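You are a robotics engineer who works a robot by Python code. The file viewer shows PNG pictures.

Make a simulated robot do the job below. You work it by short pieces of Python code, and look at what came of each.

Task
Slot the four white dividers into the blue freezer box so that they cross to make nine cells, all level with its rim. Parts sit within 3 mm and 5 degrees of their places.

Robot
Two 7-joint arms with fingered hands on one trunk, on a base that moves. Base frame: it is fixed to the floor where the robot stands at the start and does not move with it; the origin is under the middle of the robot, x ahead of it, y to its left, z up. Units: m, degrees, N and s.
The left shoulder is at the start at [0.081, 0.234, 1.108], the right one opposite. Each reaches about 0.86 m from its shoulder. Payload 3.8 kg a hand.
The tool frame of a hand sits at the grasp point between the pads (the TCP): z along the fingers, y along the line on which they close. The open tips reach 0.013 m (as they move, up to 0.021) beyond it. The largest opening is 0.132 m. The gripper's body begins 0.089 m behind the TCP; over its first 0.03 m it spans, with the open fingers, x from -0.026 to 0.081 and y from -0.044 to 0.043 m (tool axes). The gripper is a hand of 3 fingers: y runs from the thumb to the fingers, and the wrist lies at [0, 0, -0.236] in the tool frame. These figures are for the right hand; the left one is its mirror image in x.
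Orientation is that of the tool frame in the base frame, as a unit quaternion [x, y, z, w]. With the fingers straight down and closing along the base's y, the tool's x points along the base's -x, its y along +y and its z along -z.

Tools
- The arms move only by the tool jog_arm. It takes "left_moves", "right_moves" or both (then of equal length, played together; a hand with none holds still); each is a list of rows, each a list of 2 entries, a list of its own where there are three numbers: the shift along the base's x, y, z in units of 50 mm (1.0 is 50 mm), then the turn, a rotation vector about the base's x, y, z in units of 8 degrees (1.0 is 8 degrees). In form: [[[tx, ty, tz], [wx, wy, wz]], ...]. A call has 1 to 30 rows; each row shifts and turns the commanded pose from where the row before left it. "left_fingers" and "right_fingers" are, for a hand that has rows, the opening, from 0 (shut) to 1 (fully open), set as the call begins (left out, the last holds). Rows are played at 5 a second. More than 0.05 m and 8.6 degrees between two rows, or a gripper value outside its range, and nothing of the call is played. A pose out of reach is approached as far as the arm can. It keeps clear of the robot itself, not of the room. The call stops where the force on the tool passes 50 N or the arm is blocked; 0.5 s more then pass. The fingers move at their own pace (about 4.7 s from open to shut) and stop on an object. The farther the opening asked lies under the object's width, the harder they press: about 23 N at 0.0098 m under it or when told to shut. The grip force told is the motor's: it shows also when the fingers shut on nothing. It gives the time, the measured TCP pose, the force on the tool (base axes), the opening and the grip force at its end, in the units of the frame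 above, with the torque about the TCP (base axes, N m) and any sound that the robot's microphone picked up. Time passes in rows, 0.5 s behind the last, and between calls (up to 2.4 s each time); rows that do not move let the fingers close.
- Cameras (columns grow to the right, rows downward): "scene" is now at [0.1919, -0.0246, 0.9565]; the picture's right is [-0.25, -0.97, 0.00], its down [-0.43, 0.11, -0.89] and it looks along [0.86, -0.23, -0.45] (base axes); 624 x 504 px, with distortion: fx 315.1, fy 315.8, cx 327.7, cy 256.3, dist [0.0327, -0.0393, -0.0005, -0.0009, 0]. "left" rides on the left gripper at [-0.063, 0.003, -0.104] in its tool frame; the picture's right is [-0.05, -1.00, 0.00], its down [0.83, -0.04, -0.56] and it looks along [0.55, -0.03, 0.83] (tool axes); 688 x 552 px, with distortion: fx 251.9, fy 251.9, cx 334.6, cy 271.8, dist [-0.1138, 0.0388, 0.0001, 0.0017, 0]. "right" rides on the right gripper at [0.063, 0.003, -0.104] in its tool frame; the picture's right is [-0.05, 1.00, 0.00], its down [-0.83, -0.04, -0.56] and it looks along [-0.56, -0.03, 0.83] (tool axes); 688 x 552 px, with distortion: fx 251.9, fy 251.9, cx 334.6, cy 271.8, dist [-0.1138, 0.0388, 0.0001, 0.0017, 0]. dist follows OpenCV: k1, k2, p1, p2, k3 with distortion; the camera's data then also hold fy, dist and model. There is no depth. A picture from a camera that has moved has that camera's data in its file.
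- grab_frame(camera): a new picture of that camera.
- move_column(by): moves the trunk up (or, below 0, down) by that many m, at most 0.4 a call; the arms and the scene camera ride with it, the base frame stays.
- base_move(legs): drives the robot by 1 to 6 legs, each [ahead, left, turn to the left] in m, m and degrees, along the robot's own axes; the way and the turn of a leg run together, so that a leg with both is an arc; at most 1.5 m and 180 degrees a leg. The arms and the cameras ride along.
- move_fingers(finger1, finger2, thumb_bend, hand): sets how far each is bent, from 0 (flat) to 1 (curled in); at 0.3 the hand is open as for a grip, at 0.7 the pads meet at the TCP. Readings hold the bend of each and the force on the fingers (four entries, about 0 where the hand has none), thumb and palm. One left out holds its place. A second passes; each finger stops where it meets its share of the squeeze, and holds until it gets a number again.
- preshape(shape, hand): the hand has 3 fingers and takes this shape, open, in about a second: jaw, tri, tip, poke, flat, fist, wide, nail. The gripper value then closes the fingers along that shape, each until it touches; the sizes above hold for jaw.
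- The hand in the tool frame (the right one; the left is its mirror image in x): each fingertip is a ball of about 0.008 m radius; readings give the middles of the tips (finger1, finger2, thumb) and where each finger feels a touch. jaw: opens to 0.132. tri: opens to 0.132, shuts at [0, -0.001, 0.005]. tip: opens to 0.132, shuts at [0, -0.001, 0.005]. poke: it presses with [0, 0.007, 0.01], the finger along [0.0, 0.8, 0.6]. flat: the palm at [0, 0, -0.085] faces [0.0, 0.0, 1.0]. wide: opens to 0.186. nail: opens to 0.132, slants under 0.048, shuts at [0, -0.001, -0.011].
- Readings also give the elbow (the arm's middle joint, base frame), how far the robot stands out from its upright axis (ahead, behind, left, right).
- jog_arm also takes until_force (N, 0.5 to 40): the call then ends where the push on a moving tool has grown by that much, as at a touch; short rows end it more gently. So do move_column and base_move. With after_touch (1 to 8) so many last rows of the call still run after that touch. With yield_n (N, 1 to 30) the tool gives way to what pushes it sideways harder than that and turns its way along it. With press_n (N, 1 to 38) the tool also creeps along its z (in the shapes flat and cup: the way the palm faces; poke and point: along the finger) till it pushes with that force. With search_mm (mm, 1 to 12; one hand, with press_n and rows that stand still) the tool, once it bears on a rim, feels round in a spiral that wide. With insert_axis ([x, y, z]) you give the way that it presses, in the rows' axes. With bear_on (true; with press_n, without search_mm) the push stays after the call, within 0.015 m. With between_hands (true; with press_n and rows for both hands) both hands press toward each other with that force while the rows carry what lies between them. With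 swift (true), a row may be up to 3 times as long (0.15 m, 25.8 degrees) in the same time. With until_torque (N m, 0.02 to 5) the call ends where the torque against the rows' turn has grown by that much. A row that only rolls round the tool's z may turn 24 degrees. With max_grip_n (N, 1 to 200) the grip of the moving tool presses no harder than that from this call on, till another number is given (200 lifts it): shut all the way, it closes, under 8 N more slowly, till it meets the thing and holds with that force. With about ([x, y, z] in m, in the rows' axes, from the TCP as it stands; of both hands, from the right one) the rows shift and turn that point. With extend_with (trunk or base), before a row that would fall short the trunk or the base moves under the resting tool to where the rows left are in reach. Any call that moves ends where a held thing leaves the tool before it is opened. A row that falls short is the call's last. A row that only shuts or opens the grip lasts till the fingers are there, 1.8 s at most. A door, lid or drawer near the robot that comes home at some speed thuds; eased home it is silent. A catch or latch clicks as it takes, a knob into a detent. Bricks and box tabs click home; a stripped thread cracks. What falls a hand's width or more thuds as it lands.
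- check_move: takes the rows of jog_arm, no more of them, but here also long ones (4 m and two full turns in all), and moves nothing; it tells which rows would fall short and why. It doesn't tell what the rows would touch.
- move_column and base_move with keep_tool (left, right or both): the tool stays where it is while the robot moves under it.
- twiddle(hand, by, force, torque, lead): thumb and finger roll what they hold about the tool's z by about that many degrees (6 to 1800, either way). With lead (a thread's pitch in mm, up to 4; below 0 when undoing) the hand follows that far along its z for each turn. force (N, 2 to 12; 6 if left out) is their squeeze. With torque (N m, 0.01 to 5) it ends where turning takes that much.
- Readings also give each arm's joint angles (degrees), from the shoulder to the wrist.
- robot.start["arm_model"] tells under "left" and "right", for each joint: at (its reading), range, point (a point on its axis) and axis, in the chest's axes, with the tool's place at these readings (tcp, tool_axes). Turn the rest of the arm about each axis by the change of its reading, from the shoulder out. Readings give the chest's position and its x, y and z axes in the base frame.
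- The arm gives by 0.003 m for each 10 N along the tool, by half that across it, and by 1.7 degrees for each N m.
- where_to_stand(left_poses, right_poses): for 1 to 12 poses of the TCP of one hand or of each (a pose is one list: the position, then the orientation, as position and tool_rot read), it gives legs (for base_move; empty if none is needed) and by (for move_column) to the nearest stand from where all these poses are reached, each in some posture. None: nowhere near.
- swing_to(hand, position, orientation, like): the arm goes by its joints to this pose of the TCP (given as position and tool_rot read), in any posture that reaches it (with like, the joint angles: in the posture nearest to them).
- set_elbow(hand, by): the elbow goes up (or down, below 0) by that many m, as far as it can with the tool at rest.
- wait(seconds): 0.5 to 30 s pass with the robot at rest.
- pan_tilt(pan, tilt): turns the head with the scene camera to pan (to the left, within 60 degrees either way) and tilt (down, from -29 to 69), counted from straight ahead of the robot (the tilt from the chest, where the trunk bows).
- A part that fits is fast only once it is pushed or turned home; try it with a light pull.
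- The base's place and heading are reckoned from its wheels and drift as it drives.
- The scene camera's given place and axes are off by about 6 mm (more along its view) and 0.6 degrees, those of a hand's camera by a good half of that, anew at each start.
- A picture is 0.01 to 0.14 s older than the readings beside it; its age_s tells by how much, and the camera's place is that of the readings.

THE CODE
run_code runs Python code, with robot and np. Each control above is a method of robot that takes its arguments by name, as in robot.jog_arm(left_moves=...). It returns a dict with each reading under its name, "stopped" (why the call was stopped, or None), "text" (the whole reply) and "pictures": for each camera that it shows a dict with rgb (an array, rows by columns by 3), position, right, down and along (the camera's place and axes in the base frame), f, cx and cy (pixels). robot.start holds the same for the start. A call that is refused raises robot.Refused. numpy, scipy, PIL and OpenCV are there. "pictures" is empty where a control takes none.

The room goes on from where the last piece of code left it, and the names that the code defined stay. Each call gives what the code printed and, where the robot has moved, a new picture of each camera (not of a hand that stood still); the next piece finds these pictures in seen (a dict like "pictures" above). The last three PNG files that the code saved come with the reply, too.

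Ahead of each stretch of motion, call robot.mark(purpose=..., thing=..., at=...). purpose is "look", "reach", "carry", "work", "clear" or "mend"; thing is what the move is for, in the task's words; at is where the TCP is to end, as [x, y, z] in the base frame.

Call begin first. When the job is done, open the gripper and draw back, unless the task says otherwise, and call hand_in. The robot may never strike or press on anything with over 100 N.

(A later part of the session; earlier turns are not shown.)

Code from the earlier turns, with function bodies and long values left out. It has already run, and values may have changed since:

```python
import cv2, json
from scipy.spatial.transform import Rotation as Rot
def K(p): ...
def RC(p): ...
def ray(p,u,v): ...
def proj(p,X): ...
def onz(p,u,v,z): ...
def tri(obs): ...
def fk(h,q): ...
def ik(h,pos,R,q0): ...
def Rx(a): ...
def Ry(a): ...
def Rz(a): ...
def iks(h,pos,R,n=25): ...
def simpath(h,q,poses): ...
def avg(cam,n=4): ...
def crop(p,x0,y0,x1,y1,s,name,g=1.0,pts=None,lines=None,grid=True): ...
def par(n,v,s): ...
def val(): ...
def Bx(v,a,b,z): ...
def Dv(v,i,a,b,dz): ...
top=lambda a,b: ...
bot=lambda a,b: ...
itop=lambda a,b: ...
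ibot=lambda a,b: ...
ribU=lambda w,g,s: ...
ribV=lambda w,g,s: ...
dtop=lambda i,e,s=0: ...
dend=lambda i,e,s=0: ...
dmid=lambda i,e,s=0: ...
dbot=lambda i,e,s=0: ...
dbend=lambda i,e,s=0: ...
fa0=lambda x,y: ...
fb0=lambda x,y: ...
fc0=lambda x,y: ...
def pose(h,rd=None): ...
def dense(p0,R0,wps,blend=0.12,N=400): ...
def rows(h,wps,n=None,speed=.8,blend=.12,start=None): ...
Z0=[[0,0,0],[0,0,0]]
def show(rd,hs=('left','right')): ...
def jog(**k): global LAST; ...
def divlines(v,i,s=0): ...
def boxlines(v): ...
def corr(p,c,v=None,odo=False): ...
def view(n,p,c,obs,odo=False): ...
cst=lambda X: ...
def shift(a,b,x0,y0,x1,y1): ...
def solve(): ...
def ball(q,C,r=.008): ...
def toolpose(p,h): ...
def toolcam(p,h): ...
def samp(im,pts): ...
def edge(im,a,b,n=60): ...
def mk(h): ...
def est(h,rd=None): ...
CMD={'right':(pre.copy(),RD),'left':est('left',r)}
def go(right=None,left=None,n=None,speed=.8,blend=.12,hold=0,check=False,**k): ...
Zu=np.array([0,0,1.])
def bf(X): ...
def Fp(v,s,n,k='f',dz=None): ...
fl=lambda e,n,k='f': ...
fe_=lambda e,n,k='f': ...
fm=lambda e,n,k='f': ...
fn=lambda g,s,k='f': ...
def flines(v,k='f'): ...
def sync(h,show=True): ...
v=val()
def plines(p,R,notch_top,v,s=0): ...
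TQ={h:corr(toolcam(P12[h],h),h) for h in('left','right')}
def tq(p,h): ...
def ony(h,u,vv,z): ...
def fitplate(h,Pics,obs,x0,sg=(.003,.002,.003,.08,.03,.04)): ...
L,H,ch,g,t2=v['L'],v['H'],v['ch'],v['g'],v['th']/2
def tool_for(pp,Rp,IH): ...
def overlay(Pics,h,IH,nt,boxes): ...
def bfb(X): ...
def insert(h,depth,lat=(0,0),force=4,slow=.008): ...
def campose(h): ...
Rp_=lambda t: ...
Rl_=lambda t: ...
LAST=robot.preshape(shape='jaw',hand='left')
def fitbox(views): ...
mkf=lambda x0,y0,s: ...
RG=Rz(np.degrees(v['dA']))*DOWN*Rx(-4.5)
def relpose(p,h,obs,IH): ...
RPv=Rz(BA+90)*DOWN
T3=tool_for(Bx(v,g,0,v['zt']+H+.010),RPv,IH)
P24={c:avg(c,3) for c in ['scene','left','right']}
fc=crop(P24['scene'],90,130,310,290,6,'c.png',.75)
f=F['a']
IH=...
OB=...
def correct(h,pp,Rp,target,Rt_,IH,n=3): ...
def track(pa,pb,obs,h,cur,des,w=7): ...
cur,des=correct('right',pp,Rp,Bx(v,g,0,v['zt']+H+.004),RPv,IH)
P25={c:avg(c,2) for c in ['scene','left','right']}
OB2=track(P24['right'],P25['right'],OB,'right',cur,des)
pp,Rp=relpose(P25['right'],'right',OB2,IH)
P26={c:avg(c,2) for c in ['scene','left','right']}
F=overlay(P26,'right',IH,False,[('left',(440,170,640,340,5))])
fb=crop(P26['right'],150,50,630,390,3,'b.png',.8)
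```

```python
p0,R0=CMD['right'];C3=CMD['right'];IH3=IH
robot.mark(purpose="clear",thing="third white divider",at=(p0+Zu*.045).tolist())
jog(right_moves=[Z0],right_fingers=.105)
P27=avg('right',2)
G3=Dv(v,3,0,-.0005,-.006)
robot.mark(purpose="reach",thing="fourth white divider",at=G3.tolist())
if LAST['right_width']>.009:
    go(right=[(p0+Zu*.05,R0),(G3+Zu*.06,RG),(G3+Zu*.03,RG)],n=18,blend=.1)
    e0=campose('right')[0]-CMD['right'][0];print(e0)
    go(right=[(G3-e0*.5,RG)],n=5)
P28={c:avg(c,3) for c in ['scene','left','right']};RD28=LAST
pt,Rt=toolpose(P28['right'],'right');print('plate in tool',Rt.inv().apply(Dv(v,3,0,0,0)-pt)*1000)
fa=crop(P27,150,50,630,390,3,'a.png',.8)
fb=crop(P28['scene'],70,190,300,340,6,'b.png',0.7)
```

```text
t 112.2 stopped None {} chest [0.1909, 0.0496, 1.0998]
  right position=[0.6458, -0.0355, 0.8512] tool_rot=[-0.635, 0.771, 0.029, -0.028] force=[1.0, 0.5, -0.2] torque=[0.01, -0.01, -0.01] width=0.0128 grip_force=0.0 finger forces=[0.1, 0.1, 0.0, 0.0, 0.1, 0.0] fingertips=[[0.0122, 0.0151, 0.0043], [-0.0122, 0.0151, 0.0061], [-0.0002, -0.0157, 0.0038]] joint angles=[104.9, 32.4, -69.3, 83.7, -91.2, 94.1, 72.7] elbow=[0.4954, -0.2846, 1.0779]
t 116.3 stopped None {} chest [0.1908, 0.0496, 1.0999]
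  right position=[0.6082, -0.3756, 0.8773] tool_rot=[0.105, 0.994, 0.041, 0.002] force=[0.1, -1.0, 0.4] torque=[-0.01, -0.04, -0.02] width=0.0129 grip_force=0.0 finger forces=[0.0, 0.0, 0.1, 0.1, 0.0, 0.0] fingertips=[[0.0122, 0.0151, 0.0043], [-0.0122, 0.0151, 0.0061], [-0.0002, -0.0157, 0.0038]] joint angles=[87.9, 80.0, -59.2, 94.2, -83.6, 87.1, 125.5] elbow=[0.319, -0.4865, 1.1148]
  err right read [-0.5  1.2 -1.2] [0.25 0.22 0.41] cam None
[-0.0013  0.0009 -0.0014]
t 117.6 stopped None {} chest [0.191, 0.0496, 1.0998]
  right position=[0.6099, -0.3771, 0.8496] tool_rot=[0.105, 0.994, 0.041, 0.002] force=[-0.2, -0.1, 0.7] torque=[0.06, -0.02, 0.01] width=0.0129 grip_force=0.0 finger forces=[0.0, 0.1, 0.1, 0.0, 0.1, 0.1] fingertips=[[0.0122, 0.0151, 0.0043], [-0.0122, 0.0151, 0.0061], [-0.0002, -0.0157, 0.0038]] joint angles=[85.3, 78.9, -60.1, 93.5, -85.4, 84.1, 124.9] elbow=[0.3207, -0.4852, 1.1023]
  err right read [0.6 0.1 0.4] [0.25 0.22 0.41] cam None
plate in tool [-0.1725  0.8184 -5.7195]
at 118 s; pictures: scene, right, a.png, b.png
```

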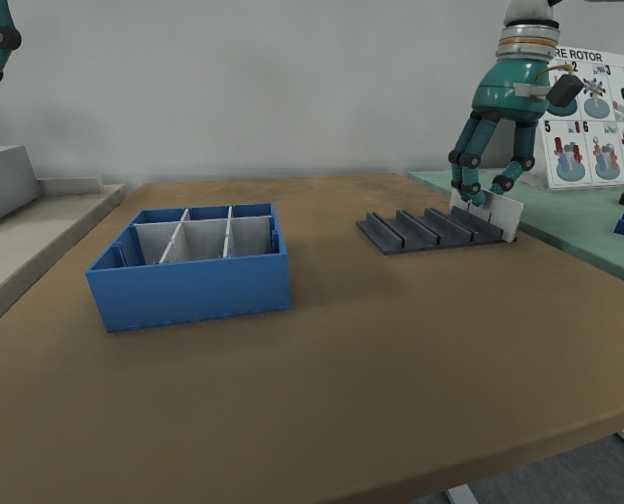

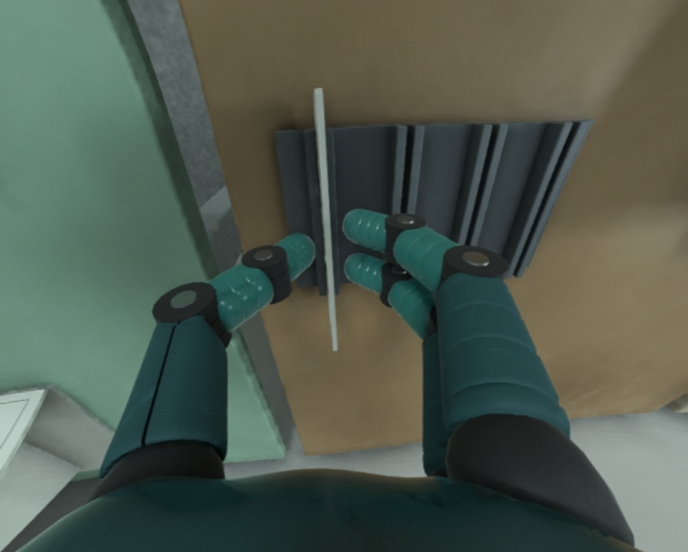

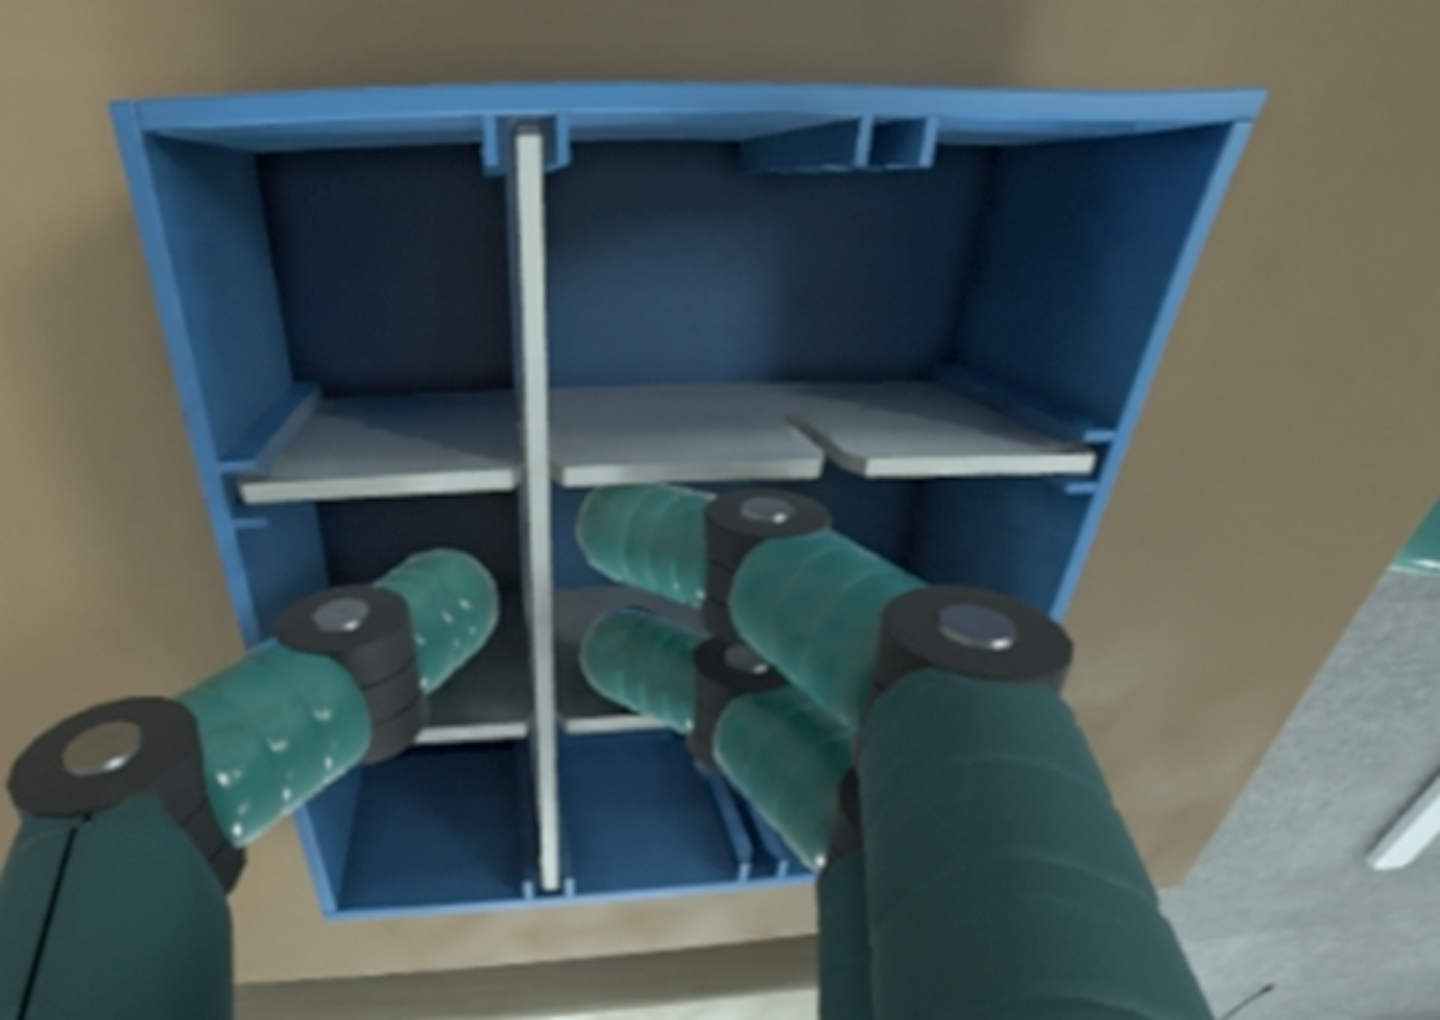

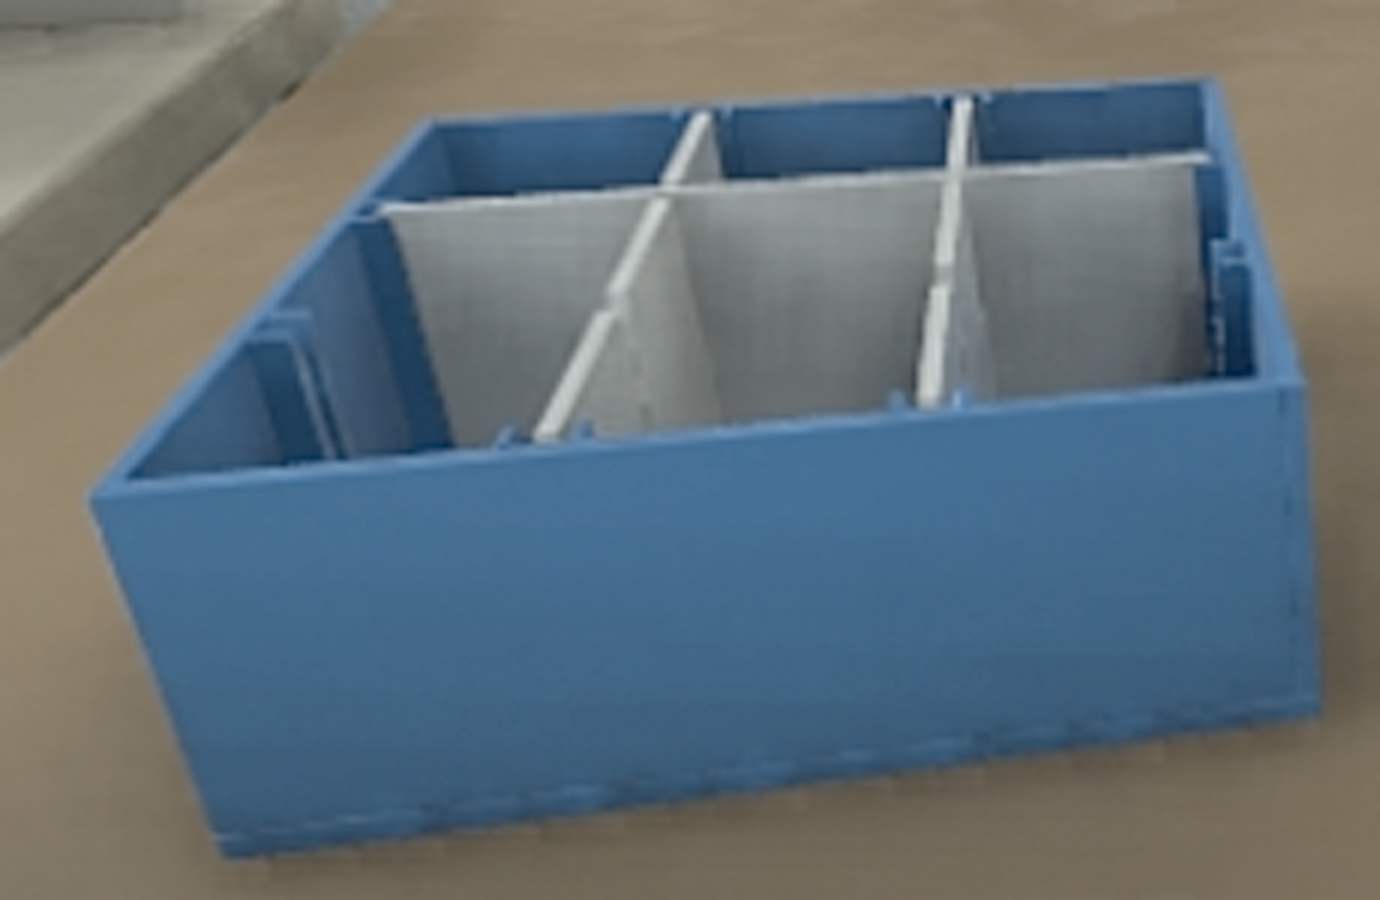

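```python
robot.mark(purpose="reach",thing="fourth white divider",at=G3.tolist())
jog(right_moves=[Z0]*4,right_fingers=0,max_grip_n=10)
IH=(np.array([.0002,.0015,-.0052]),Rot.from_rotvec(np.radians([5,0,.3])))
T4=tool_for(Bx(v,-g-.002,.0005,v['zt']+H+.010),RPv,IH)
p0,R0=CMD['right']
if LAST['right_finger forces'][4]>7:
    robot.mark(purpose="carry",thing="fourth white divider",at=(T4[0]-Zu*.055).tolist())
    go(right=[(p0+Zu*.055,R0),(T4[0]+Zu*.02,T4[1]),T4],n=19,blend=.08)
P29={c:avg(c,3) for c in ['scene','left','right']};RD29=LAST
f=crop(P29['left'],440,170,640,350,5,'a.png',.75)
fb=crop(P29['right'],140,70,430,370,4,'b.png',.8)
fc=crop(P29['scene'],80,130,300,290,6,'c.png',.75)
```

```text
t 119.4 stopped None {} chest [0.1909, 0.0496, 1.0998]
  right position=[0.6089, -0.3786, 0.8493] tool_rot=[0.104, 0.994, 0.041, 0.001] force=[-0.1, 0.5, 0.1] torque=[-0.02, -0.03, -0.03] width=0.0 grip_force=9.8 finger forces=[4.0, 5.5, 0.0, 0.1, 9.8, 0.0] fingertips=[[0.0126, 0.0081, 0.005], [-0.0119, 0.0071, 0.0058], [0.0008, -0.006, 0.0041]] joint angles=[85.2, 78.9, -60.1, 93.6, -85.5, 84.1, 124.9] elbow=[0.3238, -0.4882, 1.1003]
t 123.7 stopped None {} chest [0.1908, 0.0469, 1.0975]
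  right position=[0.602, -0.0228, 0.9031] tool_rot=[-0.624, 0.78, 0.035, -0.026] force=[0.4, 1.8, -0.4] torque=[0.05, -0.06, 0.06] width=0.0 grip_force=9.4 finger forces=[4.3, 5.2, 0.1, 0.0, 9.5, 0.0] fingertips=[[0.0126, 0.0081, 0.005], [-0.0119, 0.0071, 0.0058], [0.0008, -0.006, 0.0041]] joint angles=[108.1, 35.7, -65.3, 94.9, -85.9, 98.2, 83.7] elbow=[0.4914, -0.2964, 1.0981]
  err right read [ 0.   1.8 -1.4] [ 0.16 -0.04 -0.  ] cam None
at 124 s; pictures: scene, right, a.png, b.png, c.png
```

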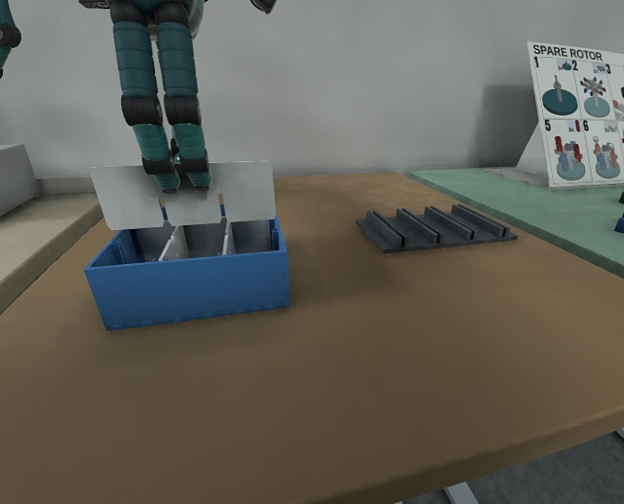

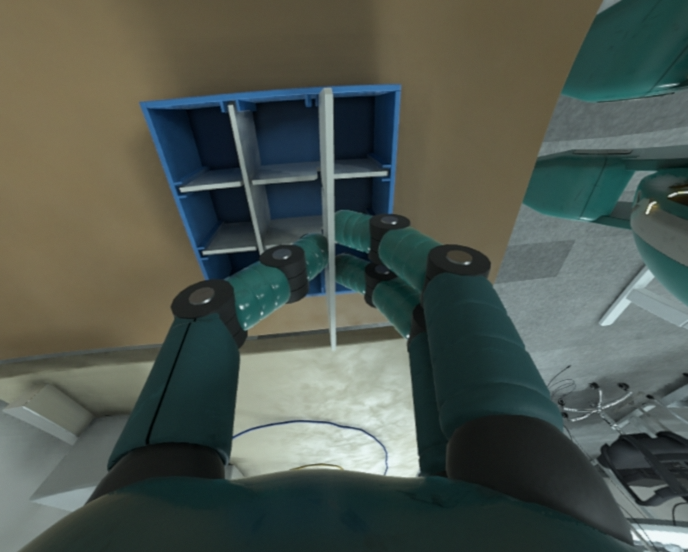

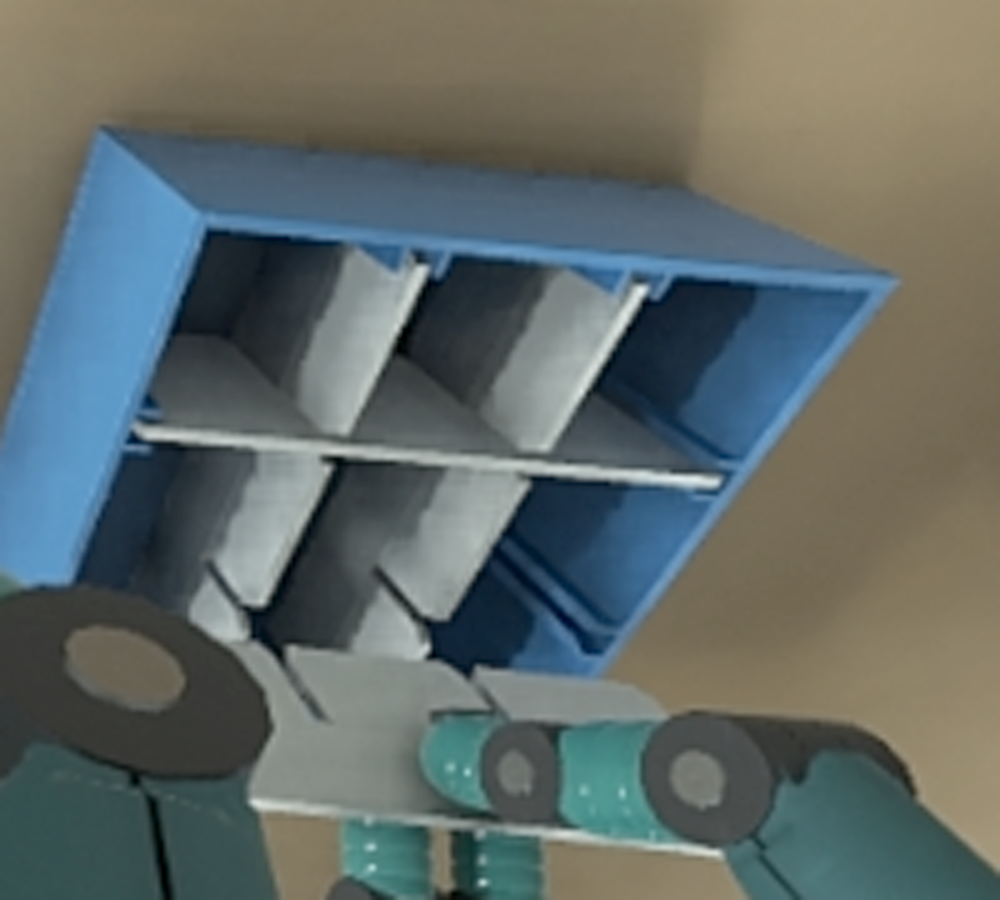

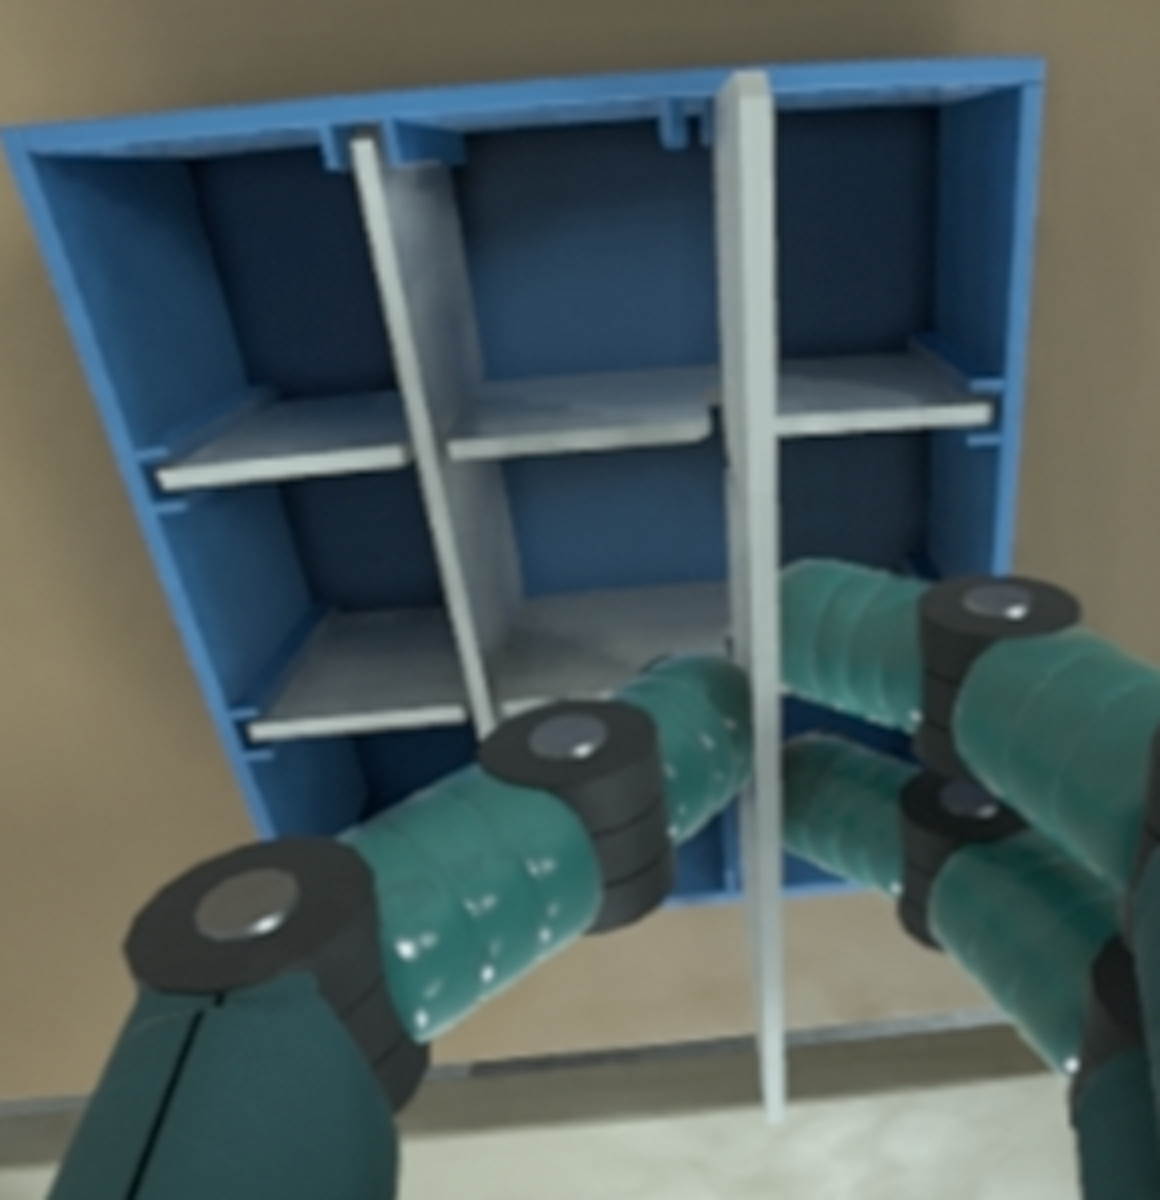

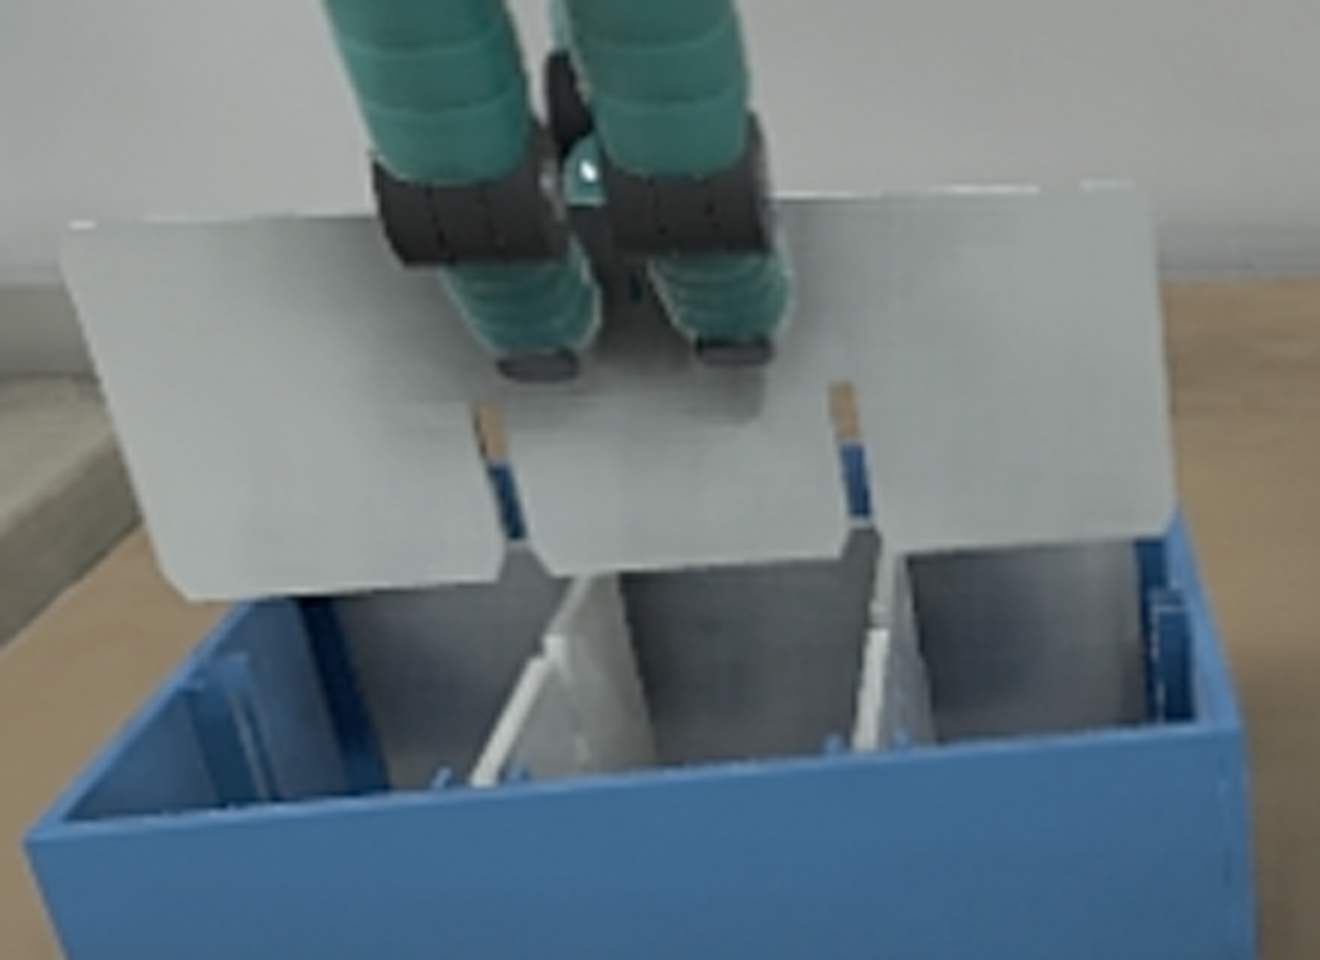

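```python
IH=fitplate('right',P29,{'right':[([L,0,ch],fb(750,70),.4),([L-ch,0,0],fb(753,95),.6),([-L+ch,0,0],fb(776,1122),.6),([L,-t2,H-ch],fb(715,100),.5)],
 'left':[([-g+.0037,-t2,H],f(284,644),.7),([g+.0037,-t2,H],f(473,666),.7),([-g,-t2,H/2],f(328,722),.8),([g-.0037,-t2,H],f(441,662),.7),([L-ch,-t2,H],f(626,684),.9)],
 'scene':[([-L+ch,t2,H],fc(191,603),.6),([L-ch/2,t2,H-ch/2],fc(1170,526),.7),([L-ch,0,0],fc(1132,182),.7),([-L+ch,0,0],fc(70,224),.7),([-g,t2,H/2],fc(484,401),.6),([g,t2,H/2],fc(840,381),.6),([-g-.0037,t2,H],fc(500,581),.6),([g-.0037,t2,H],fc(839,558),.6)]},[0,.0013,-.0052,.1,0,0])
OB=[(top(1,-1),fb(1,129)),(top(-1,-1),fb(1047,57)),(ribV(-1,1,1),fb(330,170)),(ribV(-1,1,-1),fb(394,164)),(ribV(-1,-1,1),fb(664,146)),(ribU(1,-1,-1),fb(168,452)),(ribU(1,-1,1),fb(186,506)),(ribU(-1,-1,-1),fb(971,386)),(ribU(-1,-1,1),fb(967,440)),(ribU(1,1,-1),fb(257,712)),(ribU(1,1,1),fb(272,754))]
pp,Rp=relpose(P29['right'],'right',OB,IH)
tn=np.degrees((RPv*Rp.inv()).as_rotvec());print('turn needed',tn)
if np.abs(tn).max()<4 and np.abs(bfb(pp)[:2]-[-g,0]).max()<.005:
    robot.mark(purpose="carry",thing="fourth white divider",at=(T4[0]-Zu*.055).tolist())
    cur,des=correct('right',pp,Rp,Bx(v,-g,-.0003,v['zt']+H+.004),RPv,IH)
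    P30={c:avg(c,2) for c in ['scene','left','right']}
    OB2=track(P29['right'],P30['right'],OB,'right',cur,des);pp,Rp=relpose(P30['right'],'right',OB2,IH)
    crop(P30['left'],440,170,640,350,5,'a.png',.75)
    crop(tq(P30['right'],'right'),130,60,430,370,4,'b.png',.8,pts=[o[1] for o in OB2],lines=plines(*IH,False,v))
    crop(P30['scene'],80,130,300,290,6,'c.png',.75)
```

```text
plate in tool mm [ 0.3  1.8 -5.7] deg [5.04 0.5  1.88] sd [0.1 0.2 0.4] [0.32 0.16 0.16] offs [-0.1  0.7 -0.3 -0.2  1.2  1.6]
{'right': [[-0.0, -0.2], [-0.1, 1.4], [0.2, 0.1], [0.0, -0.9]], 'left': [[0.7, 0.4], [0.1, -0.0], [-1.1, -0.3], [0.3, 0.1], [0.0, -0.4]], 'scene': [[-0.0, -0.5], [0.1, 0.1], [0.3, 0.7], [0.7, -0.4], [-0.3, 0.2], [0.2, 0.6], [-0.8, -0.2], [0.2, -0.2]]}
shift [0.5 1.1 1.4] [-0.09 -0.19 -0.23] res px [-1.2  0.3 -1.1  0.4  0.9 -0.   0.3  0.   0.7 -0.9 -0.   0.   0.  -0.  -0.1  0.1  0.3  0.3  0.2  0.   0.2 -0.2]
bottom [array([-25.6, -64.3,  11.7]), array([-21.7,  65. ,  10.3])] top [array([-25.8, -63.8,  59.6]), array([-22. ,  65.5,  58.2])]
turn needed [0.6761 0.1715 1.7181]
t 124.5 stopped None {} chest [0.1908, 0.0469, 1.0975]
  right position=[0.6047, -0.025, 0.8973] tool_rot=[-0.635, 0.771, 0.036, -0.028] force=[-0.4, 0.6, -0.1] torque=[-0.02, 0.0, 0.02] width=0.0 grip_force=10.0 finger forces=[4.5, 5.2, 0.1, 0.1, 9.6, 0.1] fingertips=[[0.0126, 0.0081, 0.005], [-0.0119, 0.0071, 0.0058], [0.0008, -0.006, 0.0041]] joint angles=[107.5, 35.5, -65.7, 94.0, -86.4, 97.9, 81.1] elbow=[0.4948, -0.2964, 1.0945]
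  err right read [ 1.2  1.1 -0.3] [-0.5   0.02 -0.09] cam None
shift [1.3 1.  0. ] [-0.16 -0.17 -0.17] res px [-1.5 -0.2 -0.7  0.1  0.7 -0.1  0.7  0.4  0.2 -0.2  0.1  0.1  0.2 -0.1 -0.2  0.2  0.5 -0.1  0.3 -0. ]
bottom [array([-20.7, -65.5,   4.7]), array([-20.5,  63.8,   3.3])] top [array([-20.6, -65. ,  52.6]), array([-20.5,  64.3,  51.2])]
at 125 s; pictures: scene, right, a.png, b.png, c.png
```

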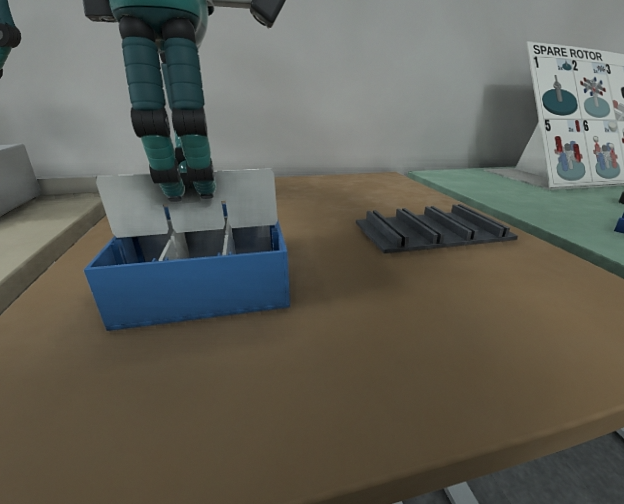

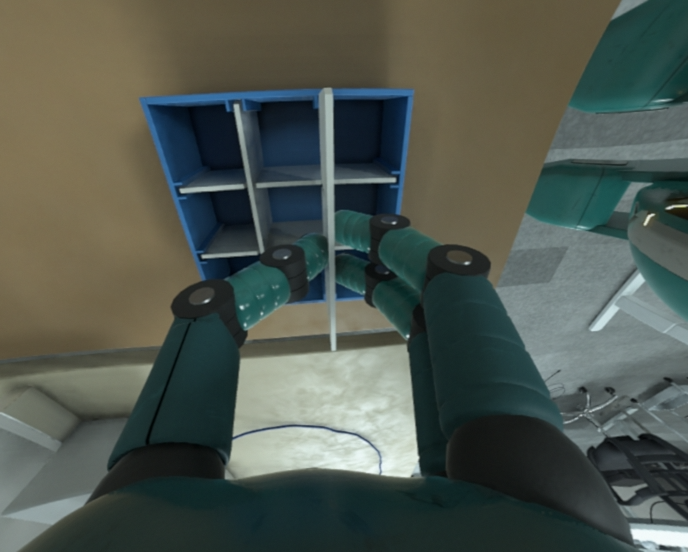

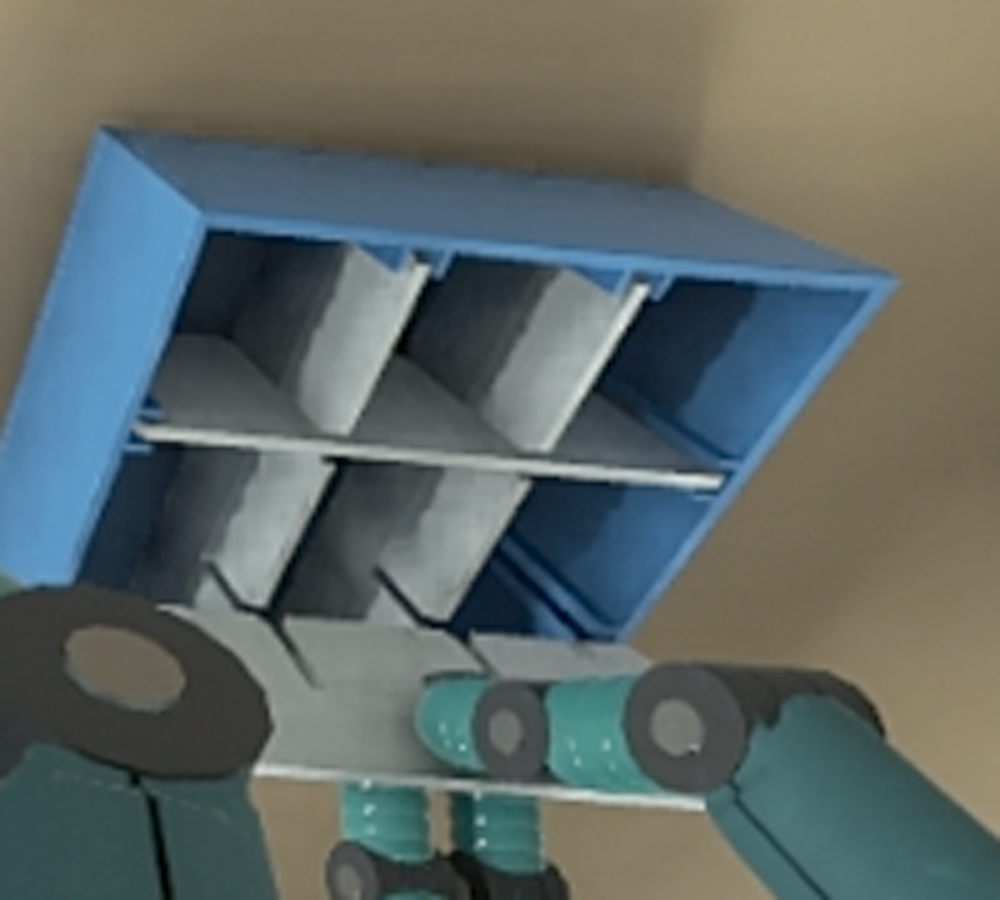

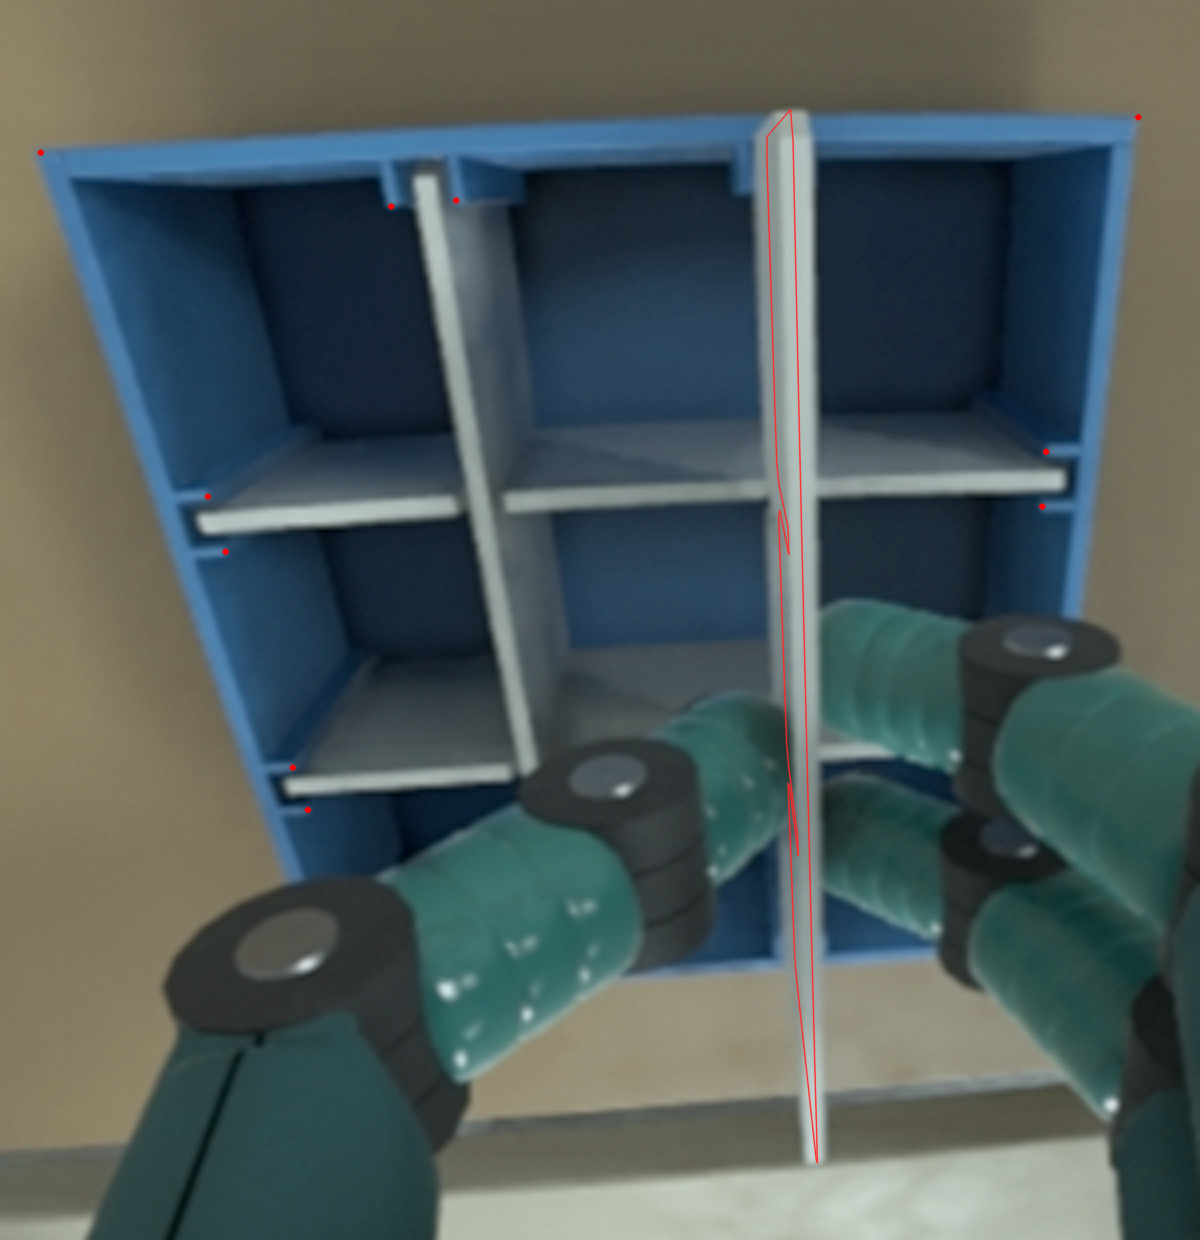

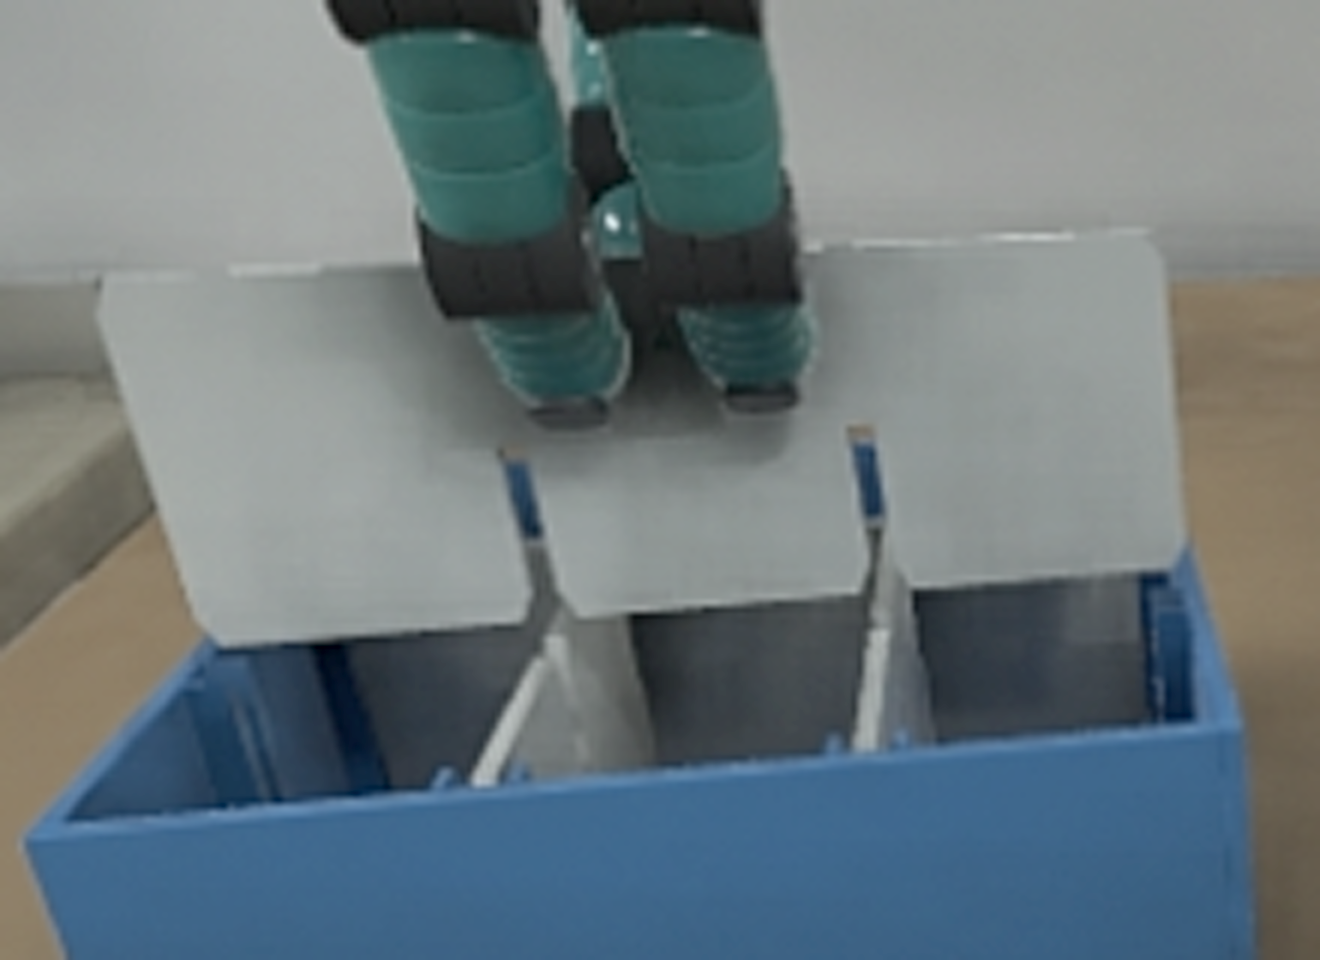

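```python
robot.mark(purpose="carry",thing="fourth white divider",at=(CMD['right'][0]-Zu*.0485).tolist())
insert('right',.0485,(-.0012,.0005),force=3.5)
print(LAST.get('right_touch'))
P31={c:avg(c,2) for c in ['scene','left','right']}
fb=crop(P31['right'],50,50,480,390,3,'b.png',.8)
crop(P31['scene'],80,150,300,300,6,'c.png',.75)
```

```text
every row is in reach
t 128.4 stopped None {} chest [0.1908, 0.0469, 1.0974]
  right position=[0.6031, -0.0256, 0.8488] tool_rot=[-0.636, 0.77, 0.036, -0.028] force=[-0.2, -0.8, -0.2] torque=[-0.01, 0.0, -0.01] width=0.0 grip_force=10.4 finger forces=[4.2, 5.0, 0.0, 0.1, 9.3, 0.0] fingertips=[[0.0126, 0.0081, 0.005], [-0.0126, 0.0066, 0.006], [0.0008, -0.006, 0.0041]] joint angles=[103.3, 34.5, -68.6, 94.4, -90.8, 94.0, 80.7] elbow=[0.4929, -0.2978, 1.0718]
[[0.0118, 0.0022, 0.0045], [-0.0114, 0.0013, 0.0055], [-0.0001, -0.0012, 0.0053]]
at 128 s; pictures: scene, right, b.png, c.png
```

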